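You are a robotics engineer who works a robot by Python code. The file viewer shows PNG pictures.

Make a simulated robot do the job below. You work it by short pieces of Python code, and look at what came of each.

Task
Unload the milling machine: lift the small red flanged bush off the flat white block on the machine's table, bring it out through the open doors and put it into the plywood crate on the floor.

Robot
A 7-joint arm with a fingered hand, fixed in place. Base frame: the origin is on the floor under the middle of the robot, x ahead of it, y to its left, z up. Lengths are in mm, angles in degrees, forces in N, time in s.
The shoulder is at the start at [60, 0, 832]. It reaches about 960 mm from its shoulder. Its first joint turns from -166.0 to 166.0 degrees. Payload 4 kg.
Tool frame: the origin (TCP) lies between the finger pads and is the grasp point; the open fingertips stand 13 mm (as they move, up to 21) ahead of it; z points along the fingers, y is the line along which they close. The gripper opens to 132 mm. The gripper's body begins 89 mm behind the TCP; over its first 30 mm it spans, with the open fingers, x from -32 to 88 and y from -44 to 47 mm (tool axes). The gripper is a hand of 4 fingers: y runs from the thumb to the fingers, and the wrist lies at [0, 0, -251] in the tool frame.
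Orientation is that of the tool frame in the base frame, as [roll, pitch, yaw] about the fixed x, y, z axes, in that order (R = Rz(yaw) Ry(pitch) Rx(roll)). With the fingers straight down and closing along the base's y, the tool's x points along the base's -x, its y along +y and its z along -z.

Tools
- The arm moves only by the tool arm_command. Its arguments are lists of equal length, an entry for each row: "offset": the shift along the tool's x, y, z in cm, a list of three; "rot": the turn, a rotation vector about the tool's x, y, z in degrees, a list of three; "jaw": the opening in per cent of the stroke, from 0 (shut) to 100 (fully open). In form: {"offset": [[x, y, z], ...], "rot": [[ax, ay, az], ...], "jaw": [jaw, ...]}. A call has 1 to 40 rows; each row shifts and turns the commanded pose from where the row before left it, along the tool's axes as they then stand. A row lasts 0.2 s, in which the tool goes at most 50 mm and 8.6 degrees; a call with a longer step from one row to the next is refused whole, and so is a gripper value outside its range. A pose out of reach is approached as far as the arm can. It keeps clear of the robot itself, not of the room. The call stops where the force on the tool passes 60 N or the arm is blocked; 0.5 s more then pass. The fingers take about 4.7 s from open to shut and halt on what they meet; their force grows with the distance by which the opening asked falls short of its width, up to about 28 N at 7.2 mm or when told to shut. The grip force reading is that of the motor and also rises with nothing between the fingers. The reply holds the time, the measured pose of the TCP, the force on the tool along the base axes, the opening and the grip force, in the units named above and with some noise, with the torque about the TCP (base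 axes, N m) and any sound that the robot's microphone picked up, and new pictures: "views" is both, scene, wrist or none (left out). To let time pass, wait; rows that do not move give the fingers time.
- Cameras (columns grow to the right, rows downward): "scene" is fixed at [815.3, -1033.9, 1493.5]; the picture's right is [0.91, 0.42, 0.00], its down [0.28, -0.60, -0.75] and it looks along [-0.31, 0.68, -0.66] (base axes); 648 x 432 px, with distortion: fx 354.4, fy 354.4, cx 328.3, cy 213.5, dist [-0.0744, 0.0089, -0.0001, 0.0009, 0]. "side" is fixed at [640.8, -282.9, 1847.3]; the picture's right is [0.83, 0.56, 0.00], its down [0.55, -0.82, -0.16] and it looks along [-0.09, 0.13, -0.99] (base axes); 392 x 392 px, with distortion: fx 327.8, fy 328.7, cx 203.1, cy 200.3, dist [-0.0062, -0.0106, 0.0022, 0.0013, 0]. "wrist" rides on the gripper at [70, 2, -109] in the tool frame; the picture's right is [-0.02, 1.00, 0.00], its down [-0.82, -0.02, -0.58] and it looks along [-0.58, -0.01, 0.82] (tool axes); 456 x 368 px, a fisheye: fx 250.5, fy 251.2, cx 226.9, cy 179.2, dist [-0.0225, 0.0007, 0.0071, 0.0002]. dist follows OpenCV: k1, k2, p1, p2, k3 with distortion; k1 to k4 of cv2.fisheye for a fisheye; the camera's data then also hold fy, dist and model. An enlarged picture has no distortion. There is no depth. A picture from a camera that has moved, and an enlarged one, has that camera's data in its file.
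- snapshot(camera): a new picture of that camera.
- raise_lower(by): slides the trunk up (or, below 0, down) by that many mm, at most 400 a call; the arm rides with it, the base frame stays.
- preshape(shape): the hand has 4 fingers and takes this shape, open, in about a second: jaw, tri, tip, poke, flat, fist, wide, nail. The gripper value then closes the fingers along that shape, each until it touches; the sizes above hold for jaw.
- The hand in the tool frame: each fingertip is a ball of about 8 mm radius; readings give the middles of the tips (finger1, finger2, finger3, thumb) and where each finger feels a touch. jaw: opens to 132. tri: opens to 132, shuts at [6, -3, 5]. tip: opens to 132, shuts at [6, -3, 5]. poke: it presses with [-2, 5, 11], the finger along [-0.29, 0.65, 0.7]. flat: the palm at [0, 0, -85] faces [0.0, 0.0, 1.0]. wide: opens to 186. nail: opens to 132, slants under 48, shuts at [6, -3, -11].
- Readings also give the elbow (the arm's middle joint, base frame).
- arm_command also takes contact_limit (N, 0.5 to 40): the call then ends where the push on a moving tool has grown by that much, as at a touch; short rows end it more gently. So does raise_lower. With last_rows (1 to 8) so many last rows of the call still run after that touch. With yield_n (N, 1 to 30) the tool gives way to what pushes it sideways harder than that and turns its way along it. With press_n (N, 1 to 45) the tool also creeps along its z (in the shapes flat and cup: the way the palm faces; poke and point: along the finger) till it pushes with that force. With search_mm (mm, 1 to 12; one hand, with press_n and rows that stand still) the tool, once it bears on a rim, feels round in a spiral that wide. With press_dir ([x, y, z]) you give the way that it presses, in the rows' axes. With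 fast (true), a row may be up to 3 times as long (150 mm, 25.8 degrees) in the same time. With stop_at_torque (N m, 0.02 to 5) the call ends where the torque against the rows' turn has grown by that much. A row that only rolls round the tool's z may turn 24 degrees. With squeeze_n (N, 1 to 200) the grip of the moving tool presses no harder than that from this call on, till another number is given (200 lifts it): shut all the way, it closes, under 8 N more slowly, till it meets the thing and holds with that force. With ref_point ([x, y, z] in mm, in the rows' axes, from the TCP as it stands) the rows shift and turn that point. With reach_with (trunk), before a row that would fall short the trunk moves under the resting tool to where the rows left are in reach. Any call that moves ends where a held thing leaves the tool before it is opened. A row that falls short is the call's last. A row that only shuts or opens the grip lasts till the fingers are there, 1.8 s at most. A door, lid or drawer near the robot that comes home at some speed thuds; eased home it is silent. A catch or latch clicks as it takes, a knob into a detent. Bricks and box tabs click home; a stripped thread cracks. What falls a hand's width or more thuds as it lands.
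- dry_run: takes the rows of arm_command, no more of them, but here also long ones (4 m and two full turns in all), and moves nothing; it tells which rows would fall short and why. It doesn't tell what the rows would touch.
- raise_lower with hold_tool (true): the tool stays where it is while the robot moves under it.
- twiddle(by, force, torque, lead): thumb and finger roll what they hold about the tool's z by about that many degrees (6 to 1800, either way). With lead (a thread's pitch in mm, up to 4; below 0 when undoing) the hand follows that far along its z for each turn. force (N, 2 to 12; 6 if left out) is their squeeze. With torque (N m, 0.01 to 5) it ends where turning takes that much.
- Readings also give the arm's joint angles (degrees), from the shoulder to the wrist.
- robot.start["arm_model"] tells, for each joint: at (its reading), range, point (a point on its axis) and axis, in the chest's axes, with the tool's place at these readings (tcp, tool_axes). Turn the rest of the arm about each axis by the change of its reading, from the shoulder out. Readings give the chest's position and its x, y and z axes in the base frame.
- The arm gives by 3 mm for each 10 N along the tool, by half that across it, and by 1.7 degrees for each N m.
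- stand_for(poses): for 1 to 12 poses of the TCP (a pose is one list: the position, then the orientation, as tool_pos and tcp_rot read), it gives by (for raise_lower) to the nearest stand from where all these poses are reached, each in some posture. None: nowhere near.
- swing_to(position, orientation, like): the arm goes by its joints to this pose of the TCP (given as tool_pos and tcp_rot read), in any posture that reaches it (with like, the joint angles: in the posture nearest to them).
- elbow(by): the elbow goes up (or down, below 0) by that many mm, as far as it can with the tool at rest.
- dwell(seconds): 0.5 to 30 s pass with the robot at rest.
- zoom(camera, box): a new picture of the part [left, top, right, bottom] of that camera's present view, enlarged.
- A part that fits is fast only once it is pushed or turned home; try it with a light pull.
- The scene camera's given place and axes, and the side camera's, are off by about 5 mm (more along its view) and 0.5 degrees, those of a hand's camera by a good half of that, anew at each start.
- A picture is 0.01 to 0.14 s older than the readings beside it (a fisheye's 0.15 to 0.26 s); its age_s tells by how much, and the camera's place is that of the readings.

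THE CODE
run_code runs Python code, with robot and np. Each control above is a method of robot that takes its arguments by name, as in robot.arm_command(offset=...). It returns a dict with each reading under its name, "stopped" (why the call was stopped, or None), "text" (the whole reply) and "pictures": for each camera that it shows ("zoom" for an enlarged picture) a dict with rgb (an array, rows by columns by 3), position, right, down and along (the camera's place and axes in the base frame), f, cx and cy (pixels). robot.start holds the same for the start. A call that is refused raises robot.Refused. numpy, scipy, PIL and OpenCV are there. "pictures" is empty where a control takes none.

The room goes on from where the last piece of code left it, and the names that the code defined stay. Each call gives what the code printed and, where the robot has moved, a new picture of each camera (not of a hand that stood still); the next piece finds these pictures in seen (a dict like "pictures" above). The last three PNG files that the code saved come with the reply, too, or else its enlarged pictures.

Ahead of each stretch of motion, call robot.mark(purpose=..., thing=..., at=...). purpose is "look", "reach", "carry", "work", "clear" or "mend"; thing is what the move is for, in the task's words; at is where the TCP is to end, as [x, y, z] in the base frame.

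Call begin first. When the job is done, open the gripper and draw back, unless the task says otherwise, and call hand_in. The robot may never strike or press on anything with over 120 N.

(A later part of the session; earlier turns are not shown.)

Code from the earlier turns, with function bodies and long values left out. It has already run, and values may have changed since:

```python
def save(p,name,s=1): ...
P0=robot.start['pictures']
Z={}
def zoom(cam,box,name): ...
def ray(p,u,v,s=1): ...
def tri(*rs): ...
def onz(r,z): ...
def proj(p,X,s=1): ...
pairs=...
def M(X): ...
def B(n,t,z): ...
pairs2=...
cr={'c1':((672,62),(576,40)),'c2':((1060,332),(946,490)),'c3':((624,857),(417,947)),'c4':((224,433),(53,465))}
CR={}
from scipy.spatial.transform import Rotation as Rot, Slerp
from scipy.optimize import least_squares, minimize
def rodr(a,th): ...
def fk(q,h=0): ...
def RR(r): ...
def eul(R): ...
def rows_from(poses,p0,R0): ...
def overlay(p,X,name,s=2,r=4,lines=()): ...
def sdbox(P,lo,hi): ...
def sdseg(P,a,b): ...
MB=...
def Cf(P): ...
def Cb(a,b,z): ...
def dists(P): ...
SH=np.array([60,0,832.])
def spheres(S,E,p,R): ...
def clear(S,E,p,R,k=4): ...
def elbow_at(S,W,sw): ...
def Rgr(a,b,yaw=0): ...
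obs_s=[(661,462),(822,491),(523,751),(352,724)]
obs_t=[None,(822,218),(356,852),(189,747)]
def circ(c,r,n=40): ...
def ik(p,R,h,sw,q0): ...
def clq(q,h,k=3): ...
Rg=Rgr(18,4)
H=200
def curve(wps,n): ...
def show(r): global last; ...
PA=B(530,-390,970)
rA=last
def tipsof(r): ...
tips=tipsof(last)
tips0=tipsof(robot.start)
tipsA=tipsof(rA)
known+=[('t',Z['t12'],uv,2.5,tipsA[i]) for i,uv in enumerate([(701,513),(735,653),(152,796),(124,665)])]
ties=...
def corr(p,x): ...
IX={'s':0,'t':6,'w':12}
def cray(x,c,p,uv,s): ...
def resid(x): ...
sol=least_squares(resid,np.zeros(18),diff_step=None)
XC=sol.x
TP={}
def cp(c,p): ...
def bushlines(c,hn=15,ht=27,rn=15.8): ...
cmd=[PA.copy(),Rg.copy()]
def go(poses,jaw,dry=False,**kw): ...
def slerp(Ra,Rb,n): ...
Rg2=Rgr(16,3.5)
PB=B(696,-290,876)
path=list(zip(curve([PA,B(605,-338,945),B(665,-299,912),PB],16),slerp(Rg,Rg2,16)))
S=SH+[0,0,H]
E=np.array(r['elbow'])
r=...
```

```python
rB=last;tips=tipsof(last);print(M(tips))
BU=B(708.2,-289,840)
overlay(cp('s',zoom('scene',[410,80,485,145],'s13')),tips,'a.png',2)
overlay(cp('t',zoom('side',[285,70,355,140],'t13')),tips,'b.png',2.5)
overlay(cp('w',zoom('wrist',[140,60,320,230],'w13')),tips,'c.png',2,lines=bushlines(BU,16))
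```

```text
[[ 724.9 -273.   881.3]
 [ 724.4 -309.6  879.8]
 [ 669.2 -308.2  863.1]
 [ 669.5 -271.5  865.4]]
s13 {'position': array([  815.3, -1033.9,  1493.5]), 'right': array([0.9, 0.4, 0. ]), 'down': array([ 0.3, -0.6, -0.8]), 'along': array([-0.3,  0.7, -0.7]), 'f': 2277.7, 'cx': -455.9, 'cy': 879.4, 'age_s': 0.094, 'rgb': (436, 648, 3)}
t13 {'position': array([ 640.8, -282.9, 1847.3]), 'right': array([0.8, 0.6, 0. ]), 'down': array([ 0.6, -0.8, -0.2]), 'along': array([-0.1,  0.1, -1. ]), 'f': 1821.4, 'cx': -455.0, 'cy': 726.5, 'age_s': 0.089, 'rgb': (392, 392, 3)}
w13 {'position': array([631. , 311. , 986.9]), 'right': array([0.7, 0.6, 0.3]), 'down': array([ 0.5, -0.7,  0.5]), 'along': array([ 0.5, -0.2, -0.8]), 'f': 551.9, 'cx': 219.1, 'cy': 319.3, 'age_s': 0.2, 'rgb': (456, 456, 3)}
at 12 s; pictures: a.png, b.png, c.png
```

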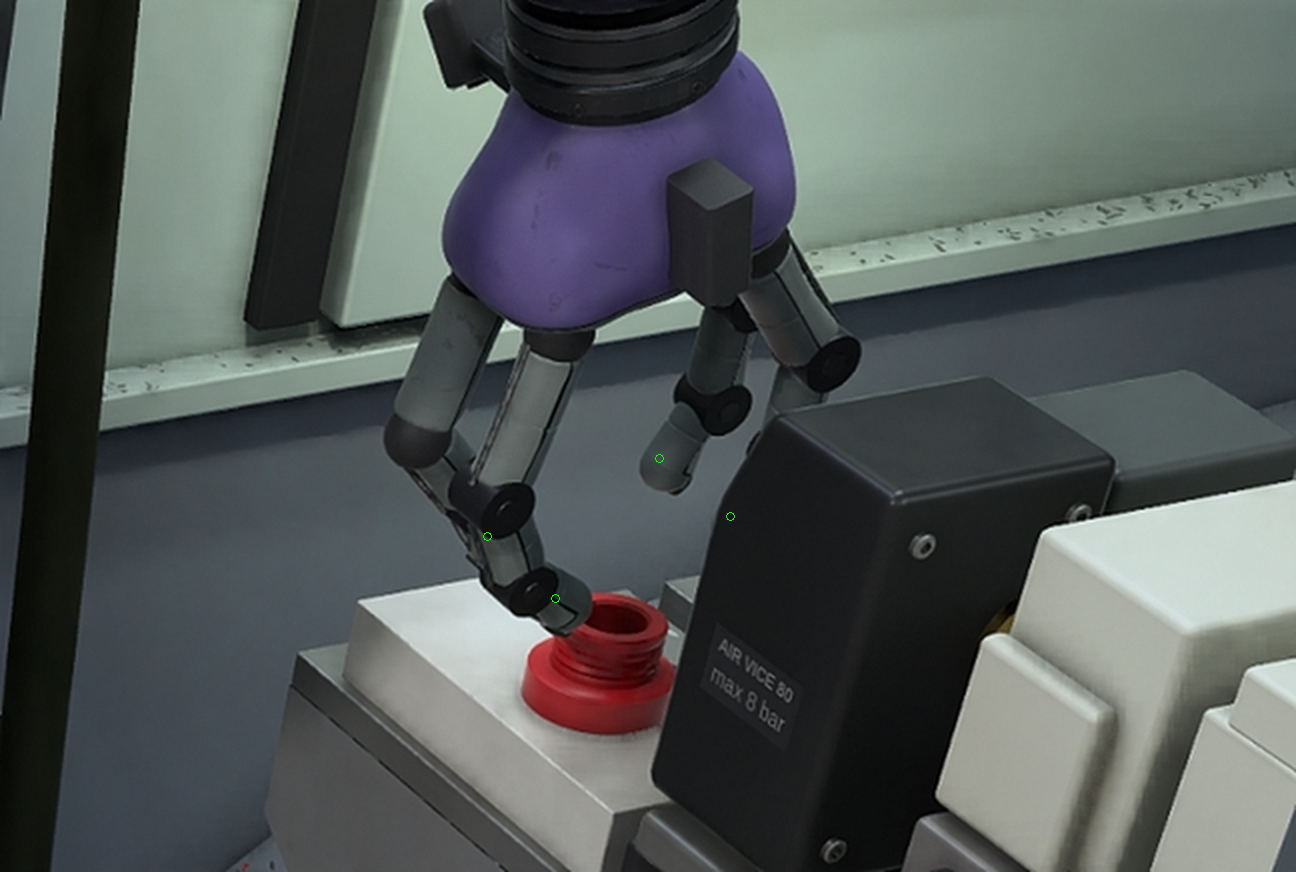

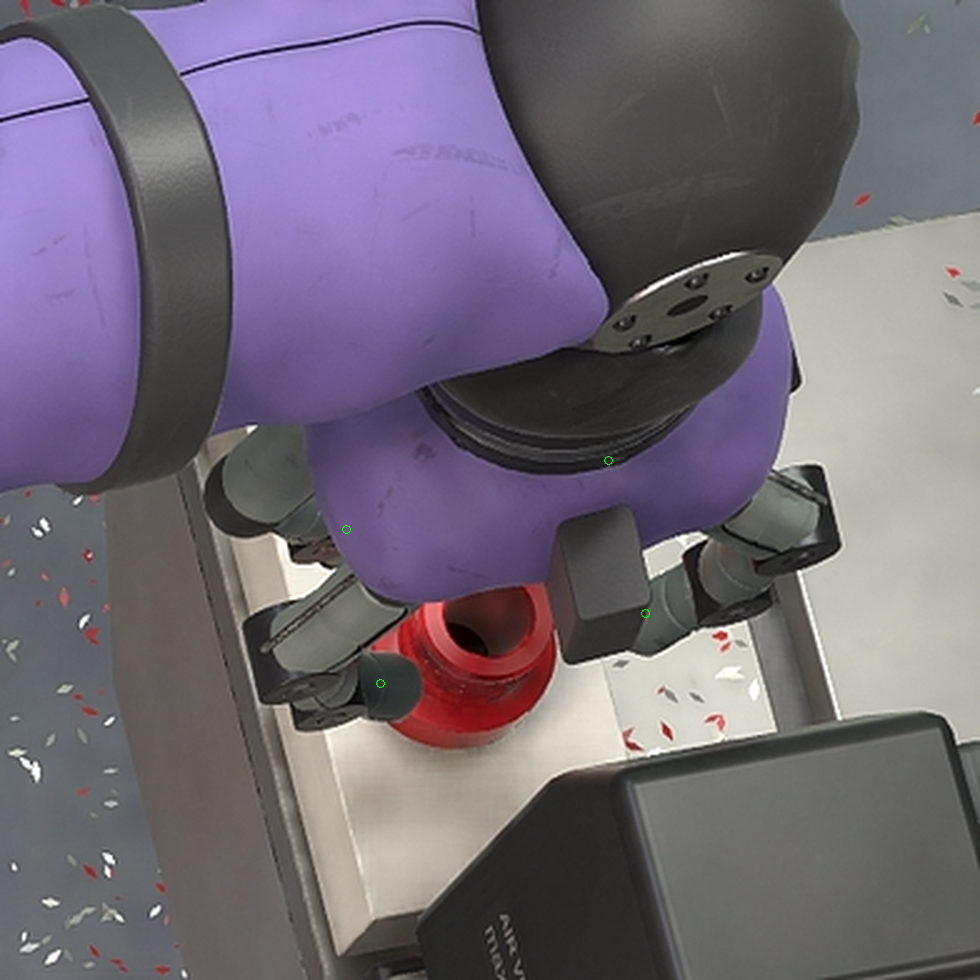

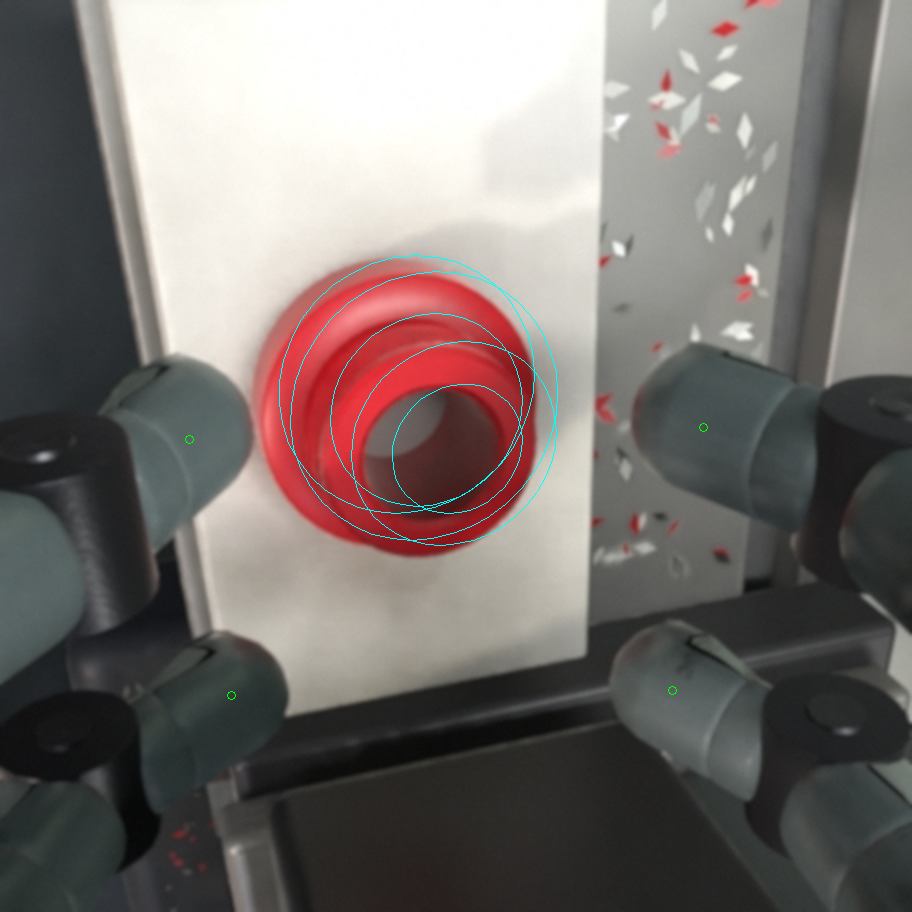

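```python
tipsB=tipsof(rB)
known+=[('w',Z['w13'],uv,2,tipsB[i]) for i,uv in enumerate([(703,417),(670,683),(228,692),(182,427)])]
known+=[('s',Z['s13'],(667,466),2,tipsB[0]),('s',Z['s13'],(562,603),2,tipsB[2]),('t',Z['t13'],(386,687),2.5,tipsB[2])]*2
ties['bush']=[('s',Z['s12'],(811,682),2),('s',Z['s13'],(616,617),2),('t',Z['t12'],(815,368),2.5),('w',Z['w12'],(514,288),2),('w',Z['w13'],(432,453),2),('w',Z['w13'],(432,453),2)]
ties['blk_nb']=[('w',Z['w12'],(486,767),2),('w',Z['w13'],(586,656),2)]
sol=least_squares(resid,XC);XC=sol.x;print(XC.reshape(3,6),sol.cost)
for k,L in ties.items():
    X,e=tri(*[cray(XC,*l) for l in L]);TP[k]=X;print(k,X,M(X),e)
for z in (838,840,842,844,846): print(z,M(onz(cray(XC,'w',Z['w13'],(432,453),2),z)),M(onz(cray(XC,'s',Z['s13'],(616,617),2),z)))
# purely local: bush relative to the visible fingertip
Xt,e=tri(cray(XC,'s',Z['s13'],(562,603),2),cray(XC,'t',Z['t13'],(386,687),2.5));print('tip err',M(Xt-tipsB[2]),e)
Xb,e=tri(cray(XC,'s',Z['s13'],(616,617),2),cray(XC,'t',Z['t12'],(815,368),2.5));print('local bush',M(Xb-(Xt-tipsB[2])))
for i in range(4):
    p=robot.snapshot(camera='wrist');print(p.get('tool_pos'),M(p['pictures']['wrist']['position']))
overlay(cp('w',Z['w13']),tipsB,'c.png',2,lines=bushlines(TP['bush'],16))
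```

```text
[[ 0.3  0.7  1.9 -0.  -0.3  0.1]
 [ 1.   1.3 -2.8  0.  -0.3 -0.1]
 [ 0.1  0.2  1.4  0.1  0.  -0.1]] 30.14405578845222
bush [703.1 294.1 842.4] [ 705.1 -289.2  842.4] [0.5, 1.2, 0.9, 0.4, 0.9, 0.9]
blk_nf [721.7 229.5 815.3] [ 672.6 -348.1  815.3] [0.6, 0.8, 1.1]
blk_far_front [623.5 327.3 816.2] [ 672.4 -209.5  816.2] [0.1, 0.1]
blk_far_back [672.5 376.5 815.4] [ 741.8 -209.3  815.4] [0.4, 0.4]
vise_top_nf [775.4 183.8 943.9] [ 678.3 -418.3  943.9] [0.1, 0.1]
table_c [606.3 338.2 789.5] [ 667.9 -189.6  789.5] [0.2, 0.2]
hole_top_out [ 397.   143.  1192.6] [ 381.8 -179.6 1192.6] [0.8, 0.8]
hole_bot_out [394.7 145.9 926.6] [ 382.3 -175.9  926.6] [0.0, 0.0]
handle_out_top [ 377.8  129.5 1215.5] [ 358.7 -175.5 1215.5] [0.9, 0.9]
doorbot [499.5 188.1 674.8] [ 486.2 -220.2  674.8] [0.6, 0.6]
doorbot2 [516.6 203.3 676.8] [ 509.  -221.5  676.8] [1.0, 1.0]
c1 [ 311.  -235.5  427.8] [  53.4 -386.5  427.8] [0.4, 0.4]
c2 [ 709.  -349.5  423.2] [ 254.2 -748.5  423.2] [0.4, 0.4]
c3 [ 581.9 -798.   427.3] [-152.8 -975.7  427.3] [0.0, 0.0]
c4 [ 184.1 -683.7  429.1] [-353.2 -613.7  429.1] [0.6, 0.6]
ped [295.  -87.3 612.6] [ 146.9 -270.3  612.6] [0.0, 0.3, 0.3]
blk_nb [769.4 277.9 816.5] [ 740.6 -347.6  816.5] [0.0, 0.0]
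838 [ 705.4 -290.7  838. ] [ 712.4 -282.3  838. ]
840 [ 704.9 -289.8  840. ] [ 709.7 -285.5  840. ]
842 [ 704.4 -289.   842. ] [ 707.1 -288.6  842. ]
844 [ 703.8 -288.1  844. ] [ 704.4 -291.8  844. ]
846 [ 703.3 -287.2  846. ] [ 701.8 -294.9  846. ]
tip err [ 0.  -0.5  0.1] [0.2, 0.2]
local bush [ 706.2 -288.   842. ]
None [ 666.1 -226.3  986.9]
None [ 666.1 -226.3  986.9]
None [ 666.1 -226.3  986.9]
None [ 666.1 -226.3  986.9]
at 12 s; pictures: c.png
```

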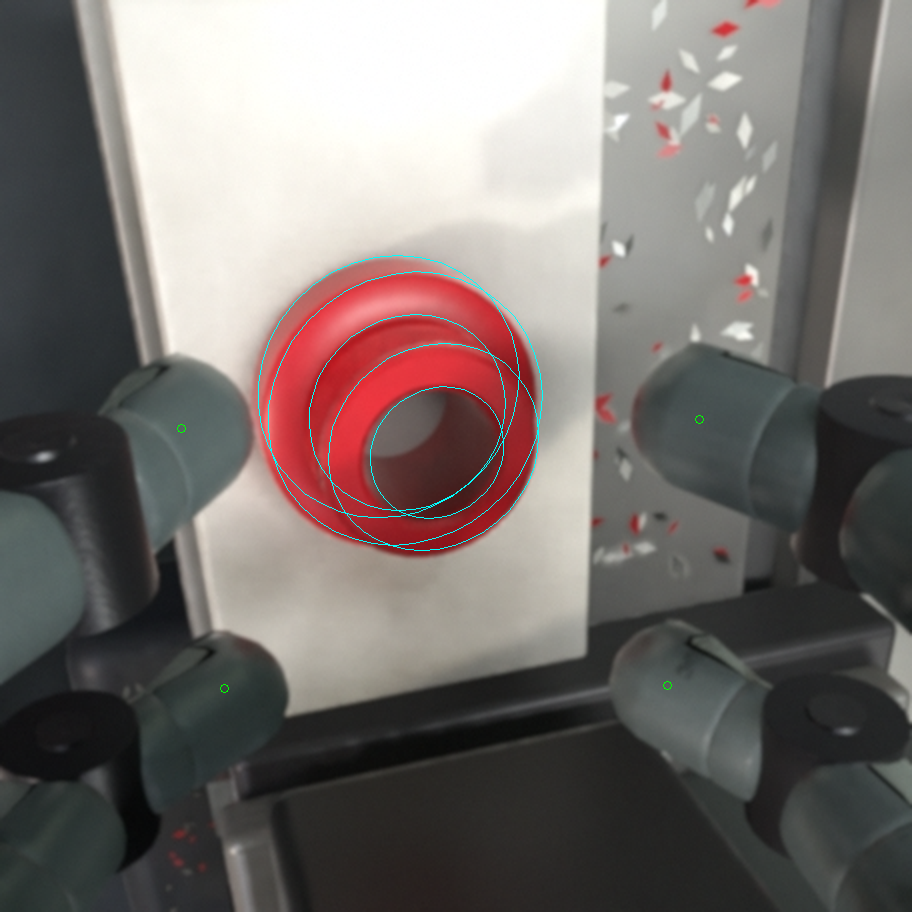

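```python
PG=B(699,-288.3,837.5)
robot.mark(purpose='reach',thing='small red flanged bush',at=PG.round().tolist())
r=go([(PB+(PG-PB)*u,Rg2) for u in (.25,.5,.7,.85,.95,1)],26.5,contact_limit=3)
tips=tipsof(last);print(M(tips))
overlay(cp('s',zoom('scene',[415,90,475,145],'s14')),tips,'a.png',2)
overlay(cp('t',zoom('side',[285,80,350,145],'t14')),tips,'b.png',2.5)
overlay(cp('w',zoom('wrist',[150,80,310,230],'w14')),tips,'c.png',2,lines=bushlines(B(704.5,-288.7,843),16))
```

```text
time_s: 14.3
tool_pos: [697.7, 289.9, 837.1]
tcp_rot: [163.7, -3.2, 134.9]
wrist_force: [0.3, -0.1, -0.4]
moment: [0.01, -0.01, -0.01]
width: 34.0
gripper_force: 0.0
shape: jaw
fingertips: [[17.5, 24.9, 4.1], [-18.0, 24.7, 5.3], [-17.7, -25.2, 4.9], [17.8, -24.5, 4.7]]
joint angles: [7.2, 78.5, 77.0, 60.2, -71.7, 68.1, 6.1]
elbow: [425.9, -5.2, 1095.3]
joints allow a turn about the tool's z of: [170.0, -180.0]
trunk travel left (down, up): [-477.0, 113.0]
chest position: [-3.3, 6.2, 1032.1]
chest axes: [[1.0, -0.0003, 0.0036], [0.0003, 1.0, -0.0057], [-0.0036, 0.0057, 1.0]]
M tcp [ 698.3 -288.4  837.1] h 200.0 swivel 74 [(13, 'vicetop', 38), (26, 'vice', 38), (35, 'Ldoor', 22), (42, 'block', 46)]
[[ 723.4 -271.1  841.1]
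 [ 723.5 -306.5  837.9]
 [ 675.5 -305.3  824.4]
 [ 676.2 -269.9  826.7]]
s14 {'position': array([  815.3, -1033.9,  1493.5]), 'right': array([0.9, 0.4, 0. ]), 'down': array([ 0.3, -0.6, -0.8]), 'along': array([-0.3,  0.7, -0.7]), 'f': 2703.0, 'cx': -580.1, 'cy': 962.2, 'age_s': 0.091, 'rgb': (436, 648, 3)}
t14 {'position': array([ 640.8, -282.9, 1847.3]), 'right': array([0.8, 0.6, 0. ]), 'down': array([ 0.6, -0.8, -0.2]), 'along': array([-0.1,  0.1, -1. ]), 'f': 1964.1, 'cx': -490.9, 'cy': 723.0, 'age_s': 0.086, 'rgb': (392, 392, 3)}
w14 {'position': array([632.1, 314.9, 947.2]), 'right': array([0.7, 0.6, 0.3]), 'down': array([ 0.5, -0.7,  0.5]), 'along': array([ 0.5, -0.2, -0.8]), 'f': 646.4, 'cx': 218.3, 'cy': 300.0, 'age_s': 0.196, 'rgb': (456, 456, 3)}
at 14 s; pictures: scene, wrist, side, a.png, b.png, c.png
```

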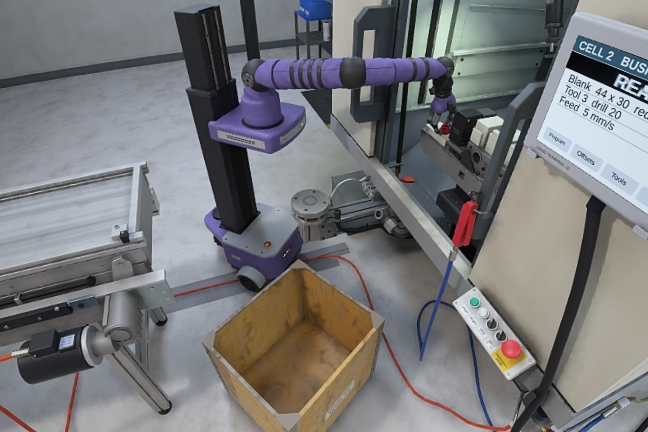

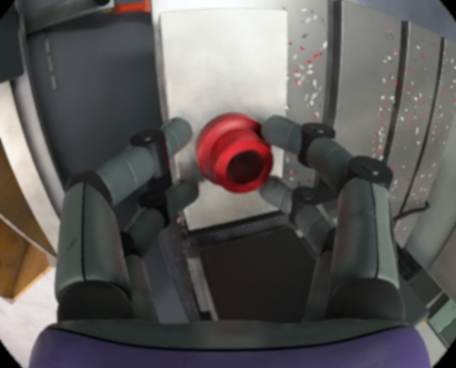

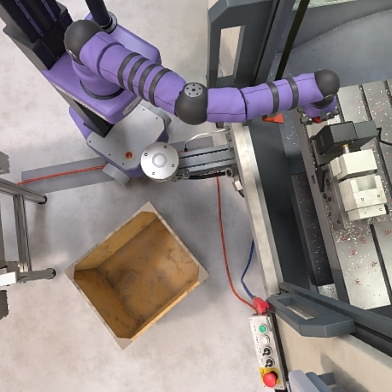

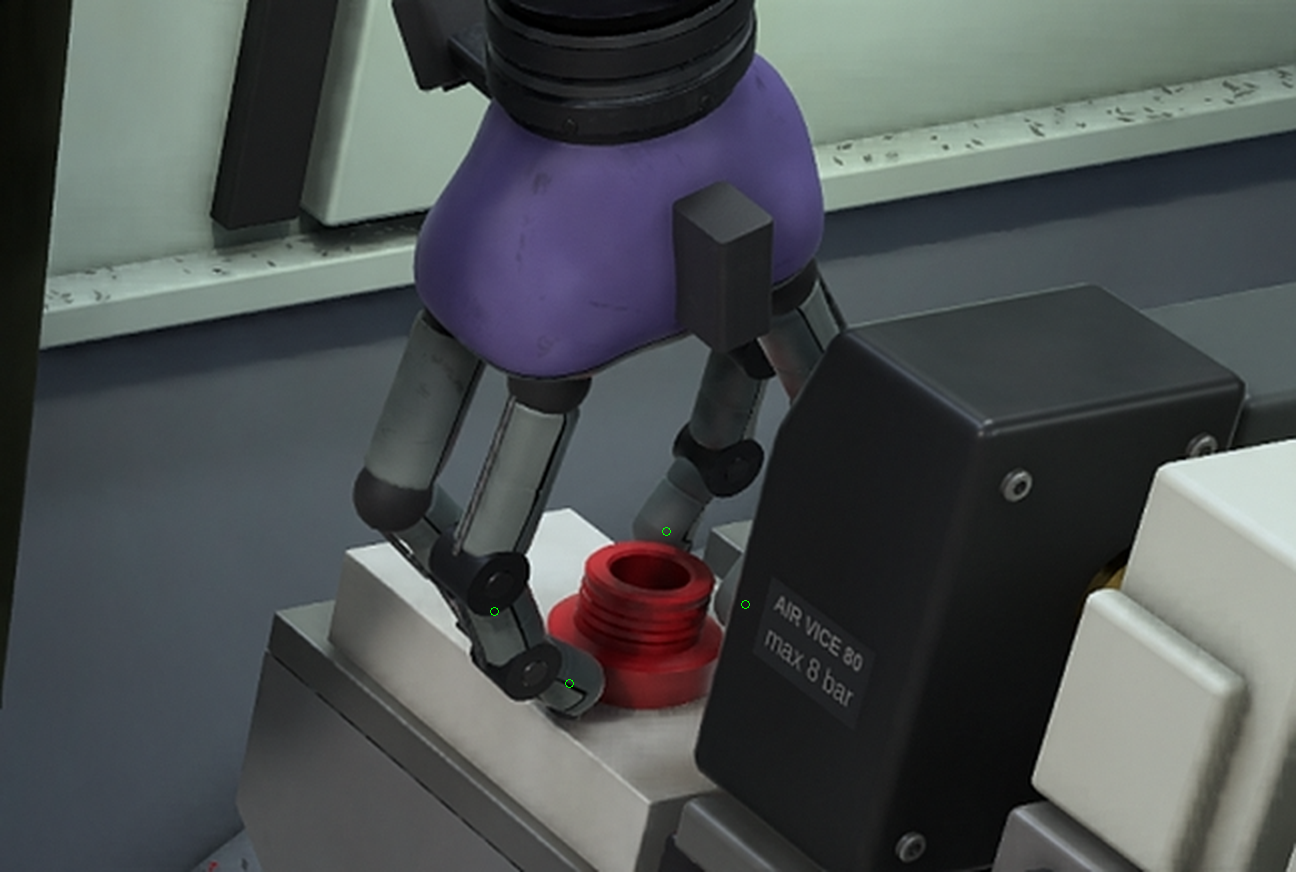

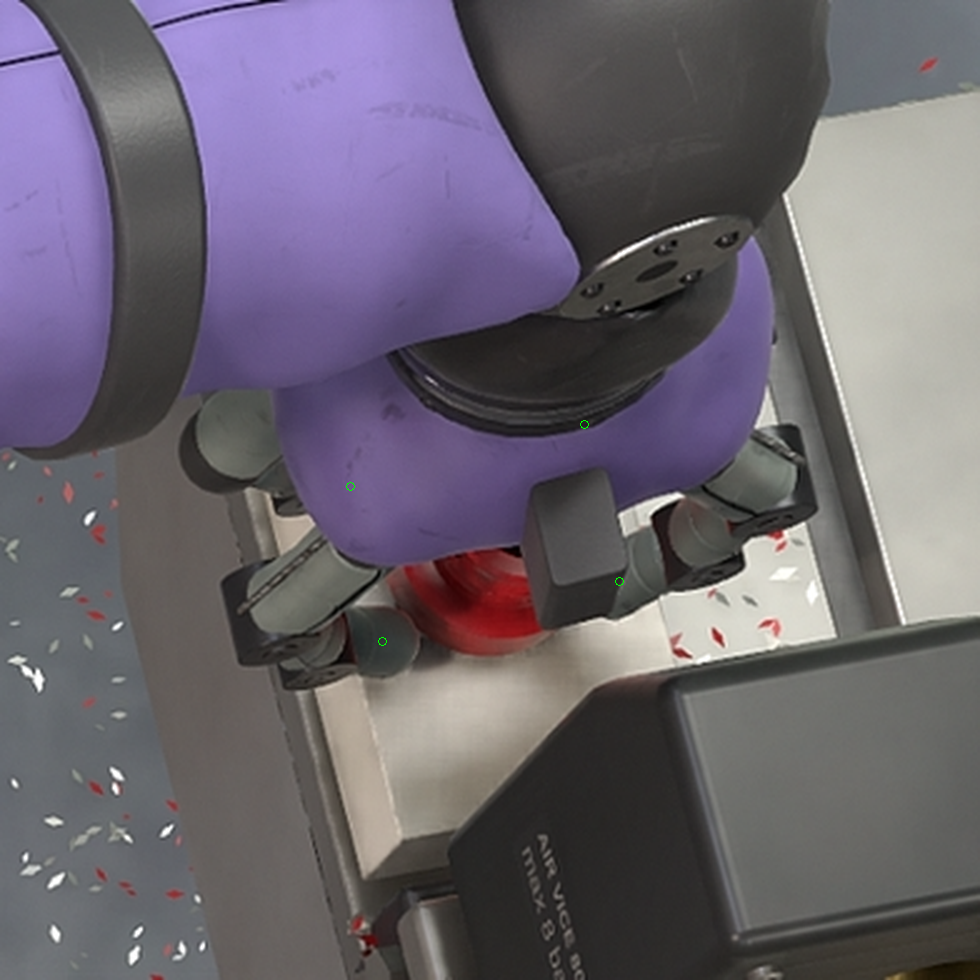

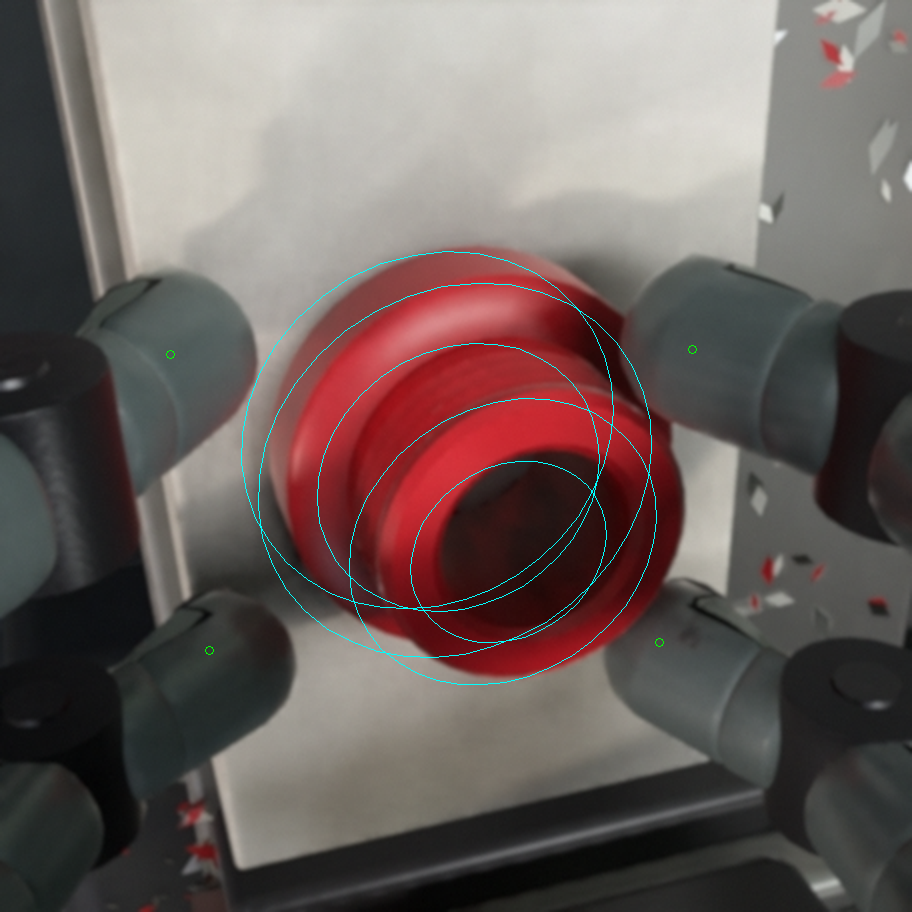

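```python
Xt,e=tri(cray(XC,'s',Z['s14'],(572,683),2),cray(XC,'t',Z['t14'],(386,641),2.5));print('tip3',M(Xt),e,'bush',M(Xb))
print('bush by wrist+scene',[M(x) if i==0 else x for i,x in enumerate(tri(cray(XC,'w',Z['w14'],(535,541),2),cray(XC,'s',Z['s14'],(649,571),2)))])
overlay(cp('s',zoom('scene',[428,115,458,140],'s15')),[],'a.png',1.5)
```

```text
tip3 [ 676.1 -305.4  824.6] [0.0, 0.0] bush [ 706.3 -288.5  842.1]
bush by wrist+scene [array([ 707. , -288.1,  841.6]), [0.6, 0.6]]
s15 {'position': array([  815.3, -1033.9,  1493.5]), 'right': array([0.9, 0.4, 0. ]), 'down': array([ 0.3, -0.6, -0.8]), 'along': array([-0.3,  0.7, -0.7]), 'f': 5024.3, 'cx': -1321.8, 'cy': 1452.4, 'age_s': 0.091, 'rgb': (436, 648, 3)}
at 14 s; pictures: a.png
```

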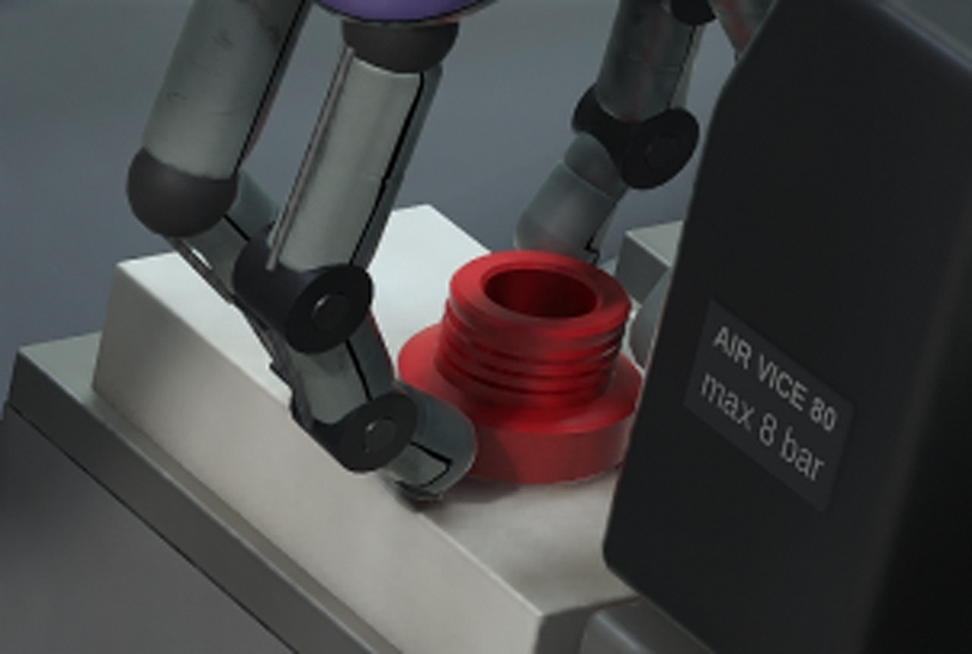

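```python
PG2=PG+B(2.5,0,-1.7)
robot.mark(purpose='reach',thing='small red flanged bush',at=PG2.round().tolist())
r=go([(PG2,Rg2)]*4,[26.5,0,0,0],squeeze_n=10)
tips=tipsof(last);print(M(tips))
overlay(cp('s',zoom('scene',[428,115,458,140],'s15')),tips,'a.png',1.5)
overlay(cp('w',zoom('wrist',[150,80,310,230],'w15')),tips,'c.png',2)
```

```text
time_s: 16.0
tool_pos: [699.4, 291.8, 838.4]
tcp_rot: [163.8, -3.1, 134.8]
wrist_force: [0.3, -0.1, 2.7]
mean force: [0.42, -0.43, 2.86]
moment: [-0.07, 0.01, 0.0]
width: 18.8
gripper_force: 10.8
shape: jaw
fingertips: [[17.7, 14.3, 3.6], [-18.4, 16.4, 3.4], [-17.6, -17.5, 4.9], [18.7, -11.8, 3.1]]
touch: [[12.8, 11.4, 3.0], [-16.5, 12.9, 7.3], [-14.0, -15.0, 9.7], [15.1, -12.4, 11.1]]
joint angles: [6.6, 78.6, 76.9, 59.3, -71.6, 68.2, 5.8]
elbow: [428.0, -6.8, 1097.6]
joints allow a turn about the tool's z of: [170.0, -180.0]
trunk travel left (down, up): [-477.0, 113.0]
chest position: [-3.6, 6.6, 1032.3]
chest axes: [[1.0, -0.0001, 0.0038], [0.0001, 1.0, -0.0055], [-0.0038, 0.0055, 1.0]]
M tcp [ 700.9 -288.2  838.4] h 200.0 swivel 74 [(13, 'vicetop', 38), (26, 'vice', 38), (36, 'Ldoor', 22), (42, 'block', 46)]
[[ 715.7 -270.6  839.9]
 [ 717.5 -306.7  838.7]
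 [ 685.4 -305.2  827.9]
 [ 690.5 -269.2  833.2]]
s15 {'position': array([  815.3, -1033.9,  1493.5]), 'right': array([0.9, 0.4, 0. ]), 'down': array([ 0.3, -0.6, -0.8]), 'along': array([-0.3,  0.7, -0.7]), 'f': 5024.3, 'cx': -1321.8, 'cy': 1452.4, 'age_s': 0.079, 'rgb': (436, 648, 3)}
w15 {'position': array([632.8, 315.6, 946.6]), 'right': array([0.7, 0.6, 0.3]), 'down': array([ 0.5, -0.7,  0.5]), 'along': array([ 0.5, -0.2, -0.8]), 'f': 646.4, 'cx': 218.3, 'cy': 300.0, 'age_s': 0.184, 'rgb': (456, 456, 3)}
at 16 s; pictures: scene, wrist, side, a.png, c.png
```

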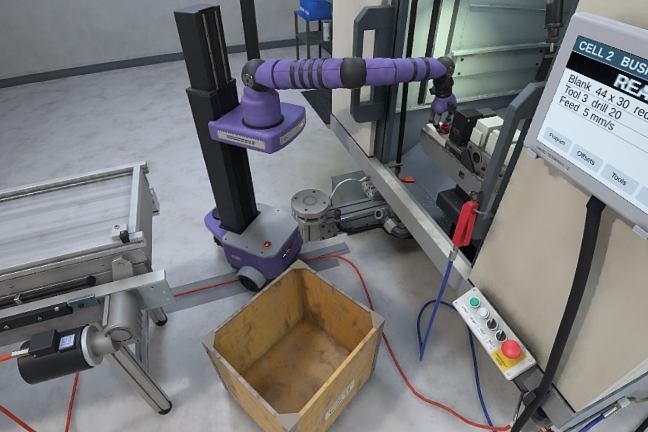

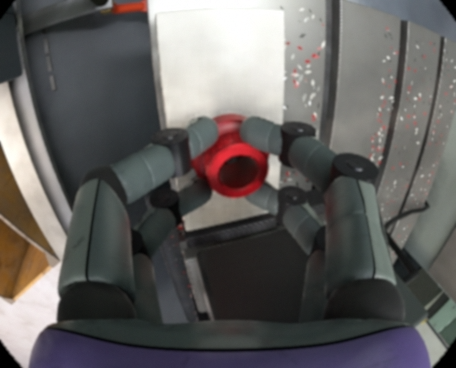

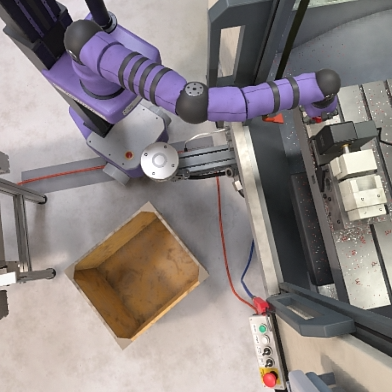

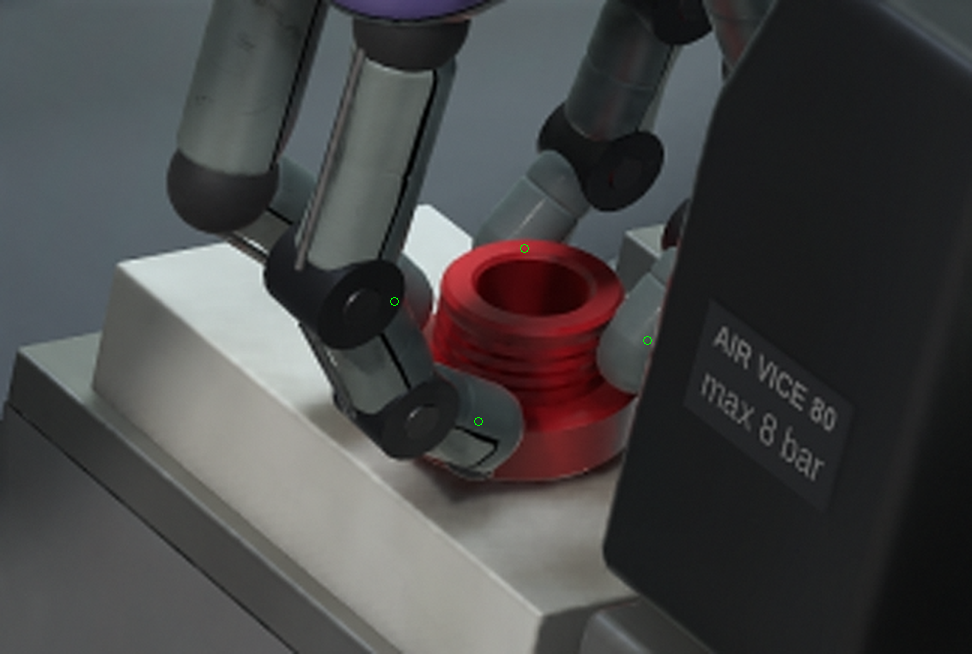

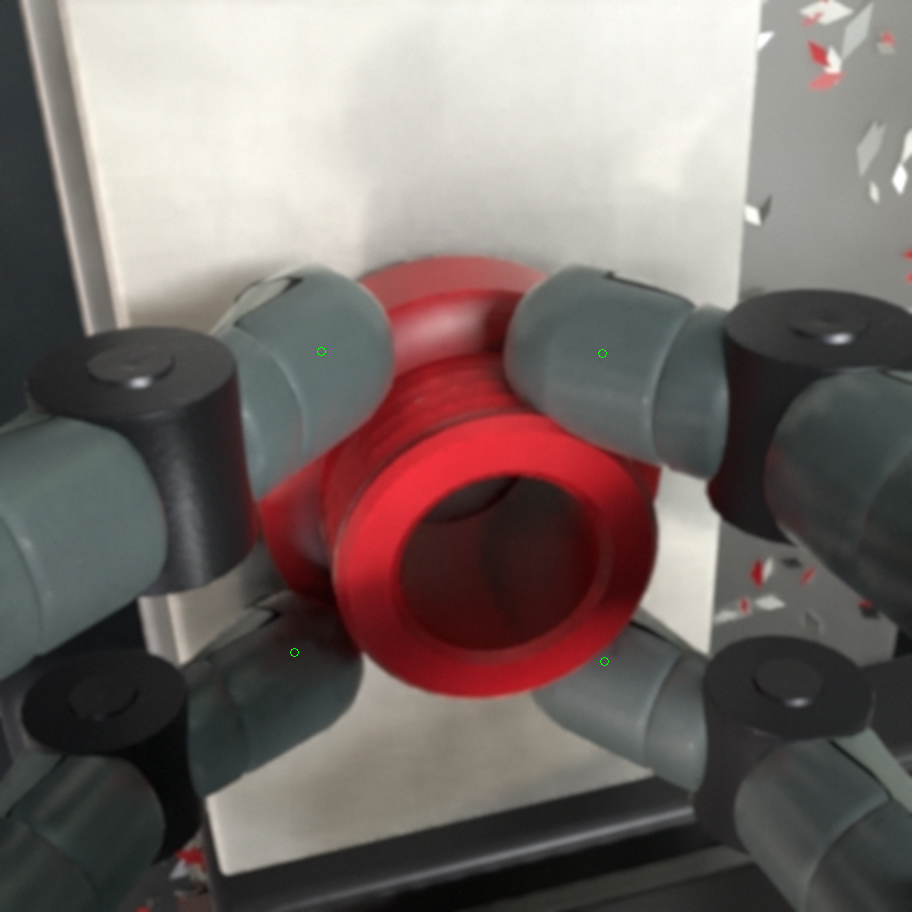

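```python
PL=B(696,-290,876)
robot.mark(purpose='carry',thing='small red flanged bush',at=PL.round().tolist())
r=go([(PG2+(PL-PG2)*u,Rg2) for u in (.12,.32,.62,1)],0)
tips=tipsof(last);print(M(tips))
overlay(cp('s',zoom('scene',[425,105,461,138],'s16')),tips,'a.png',1.5)
overlay(cp('w',zoom('wrist',[150,80,310,230],'w16')),tips,'c.png',2)
```

```text
time_s: 17.3
tool_pos: [695.8, 288.5, 875.9]
tcp_rot: [163.8, -3.2, 134.9]
wrist_force: [0.2, 0.3, -0.5]
moment: [0.02, 0.0, -0.01]
width: 17.9
gripper_force: 10.1
shape: jaw
fingertips: [[18.0, 12.3, 3.9], [-18.0, 14.9, 3.9], [-17.6, -17.5, 4.9], [18.7, -11.8, 3.1]]
touch: [[14.2, 8.9, 3.7], [-15.0, 10.6, 7.0], [-14.2, -14.9, 12.6], [15.2, -14.0, 12.0]]
joint angles: [7.5, 76.1, 79.5, 59.5, -70.7, 71.6, 5.8]
elbow: [422.3, -11.4, 1117.6]
joints allow a turn about the tool's z of: [170.0, -180.0]
trunk travel left (down, up): [-477.0, 113.0]
chest position: [-3.4, 6.9, 1032.1]
chest axes: [[1.0, -0.0001, 0.0036], [0.0001, 1.0, -0.0059], [-0.0036, 0.0059, 1.0]]
M tcp [ 696.  -288.   875.9] h 200.0 swivel 74 [(33, 'vice', 44), (35, 'Ldoor', 22), (35, 'vicetop', 38), (61, 'hose', 36)]
[[ 708.9 -270.   876.6]
 [ 711.4 -306.   875.3]
 [ 680.5 -305.   865.3]
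 [ 685.6 -269.   870.7]]
s16 {'position': array([  815.3, -1033.9,  1493.5]), 'right': array([0.9, 0.4, 0. ]), 'down': array([ 0.3, -0.6, -0.8]), 'along': array([-0.3,  0.7, -0.7]), 'f': 4519.2, 'cx': -1157.5, 'cy': 1406.8, 'age_s': 0.101, 'rgb': (436, 648, 3)}
w16 {'position': array([629.1, 311.5, 984.3]), 'right': array([0.7, 0.6, 0.3]), 'down': array([ 0.5, -0.7,  0.5]), 'along': array([ 0.5, -0.2, -0.8]), 'f': 646.4, 'cx': 218.3, 'cy': 300.0, 'age_s': 0.173, 'rgb': (456, 456, 3)}
at 17 s; pictures: scene, wrist, side, a.png, c.png
```

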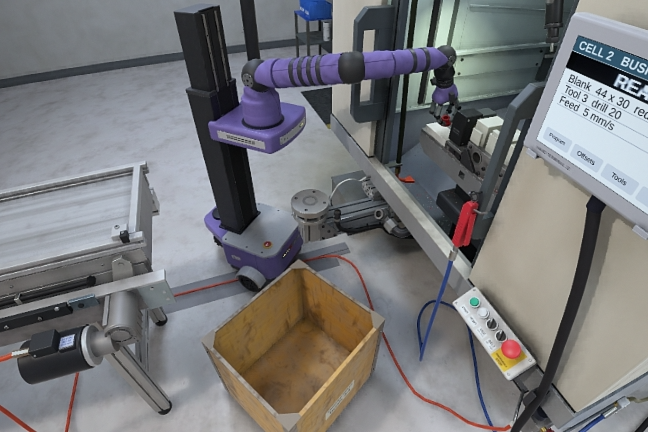

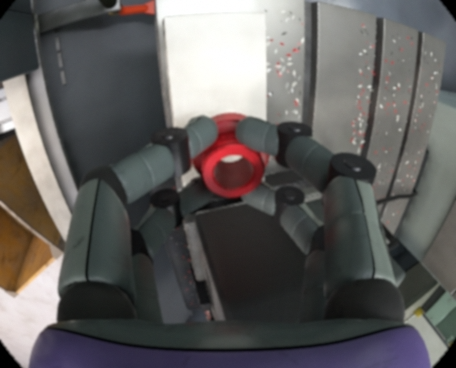

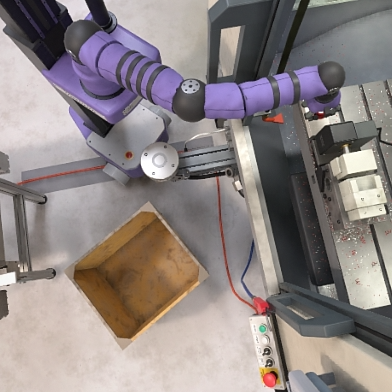

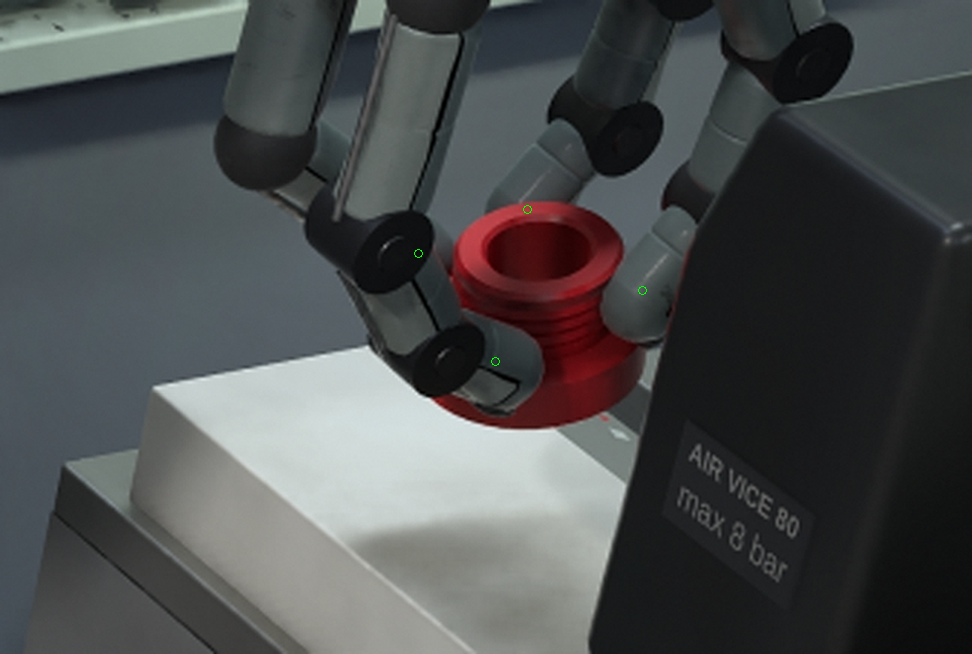

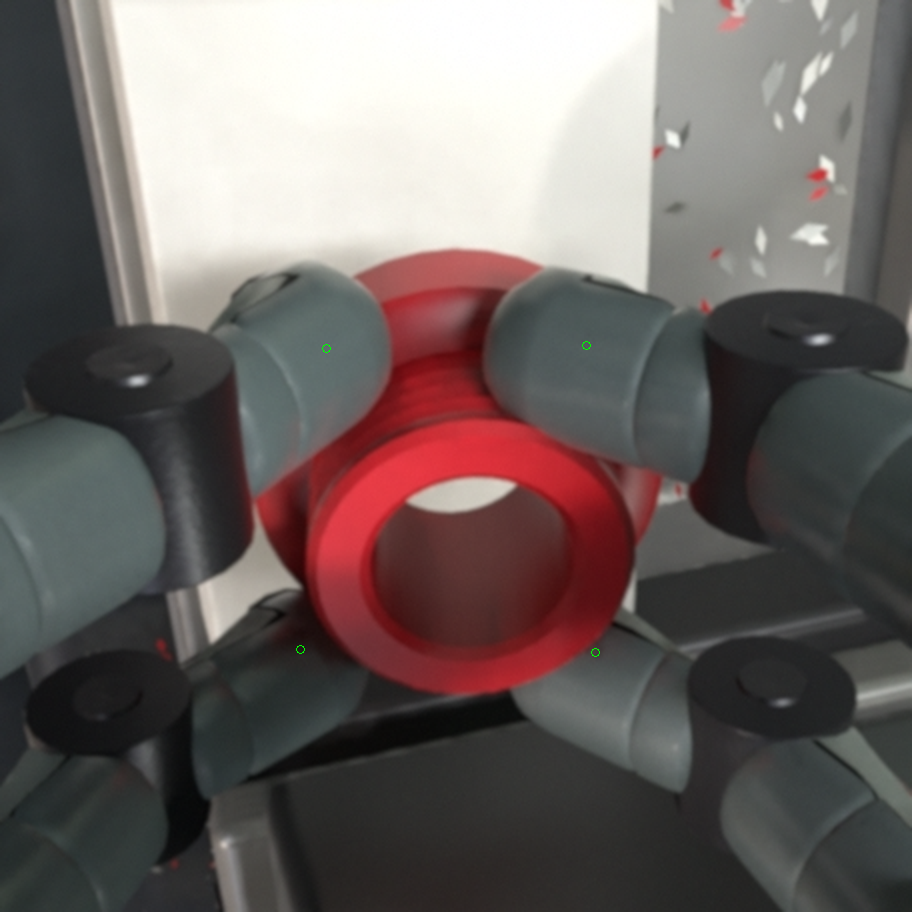

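```python
S=SH+[0,0,H];E=np.array(last['elbow']);p=np.array(last['tool_pos']);R=RR(last);W=p-251*R[:,2];print(np.linalg.norm(E-S),np.linalg.norm(W-E))
def outl(cam,a,b,r0,r1):
    o=cam['position'];nrm=np.cross(b-a,(a+b)/2-o);nrm/=np.linalg.norm(nrm)
    return [np.array([a+s*r0*nrm,b+s*r1*nrm]) for s in (1,-1)]
c=cp('s',zoom('scene',[235,30,465,130],'s17'));overlay(c,[S,E,W],'a.png',2,lines=outl(c,S,E,52,52)+outl(c,E,W,52,43))
c=cp('t',zoom('side',[55,10,350,190],'t17'));overlay(c,[S,E,W],'b.png',3,lines=outl(c,S,E,52,52)+outl(c,E,W,52,43)+[circ(TP['ped'],75)])
for k in cr: CR[k]=TP[k]
cx_=(CR['c2']-CR['c1']+CR['c3']-CR['c4']);cx_[2]=0;cx_/=np.linalg.norm(cx_);cy_=np.array([cx_[1],-cx_[0],0]);co_=CR['c1']*[1,1,0]
print(Cf(np.array(list(CR.values()))))
for a,b in (((708,372),(650,195)),((775,483),(705,345)),((643,105),(532,101)),((703,103),(608,107))):
    X,e=tri(cray(XC,'s',Z['s5'],a,2),cray(XC,'t',Z['t5'],b,2.5));print(Cf(X),e)
for z in (30,40,50,60): print(Cf(onz(cray(XC,'s',Z['s5'],(695,321),2),z)),Cf(onz(cray(XC,'t',Z['t5'],(255,444),2.5),z)))
print('outer foot',Cf(onz(cray(XC,'s',Z['s5'],(1010,583),2),0)))
rect=lambda m,z:np.array([Cb(m,m,z),Cb(414-m,m,z),Cb(414-m,466-m,z),Cb(m,466-m,z),Cb(m,m,z)])
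overlay(cp('s',Z['s5']),[],'c.png',2,lines=[rect(14,427),rect(14,45)])
```

```text
372.44947308326266 335.44892982756625
s17 {'position': array([  815.3, -1033.9,  1493.5]), 'right': array([0.9, 0.4, 0. ]), 'down': array([ 0.3, -0.6, -0.8]), 'along': array([-0.3,  0.7, -0.7]), 'f': 970.3, 'cx': 262.3, 'cy': 592.0, 'age_s': 0.101, 'rgb': (436, 648, 3)}
t17 {'position': array([ 640.8, -282.9, 1847.3]), 'right': array([0.8, 0.6, 0. ]), 'down': array([ 0.6, -0.8, -0.2]), 'along': array([-0.1,  0.1, -1. ]), 'f': 431.6, 'cx': 197.3, 'cy': 274.3, 'age_s': 0.096, 'rgb': (392, 392, 3)}
[[  0.    0.  427.8]
 [413.9  -0.2 423.2]
 [415.4 465.9 427.3]
 [  1.6 465.8 429.1]]
[65.3 48.7 45.7] [0.1, 0.1]
[200.3  95.2  55.8] [1.9, 1.9]
[ 14.6  51.6 427.3] [0.1, 0.1]
[ 51.4  13.2 423.2] [1.1, 1.1]
[ 7.2  8.1 30. ] [  9.5 460.1  30. ]
[12.  12.3 40. ] [ 11.3 457.3  40. ]
[16.8 16.6 50. ] [ 13.1 454.6  50. ]
[21.5 20.8 60. ] [ 14.8 451.8  60. ]
outer foot [412.1   5.1   0. ]
at 17 s; pictures: a.png, b.png, c.png
```

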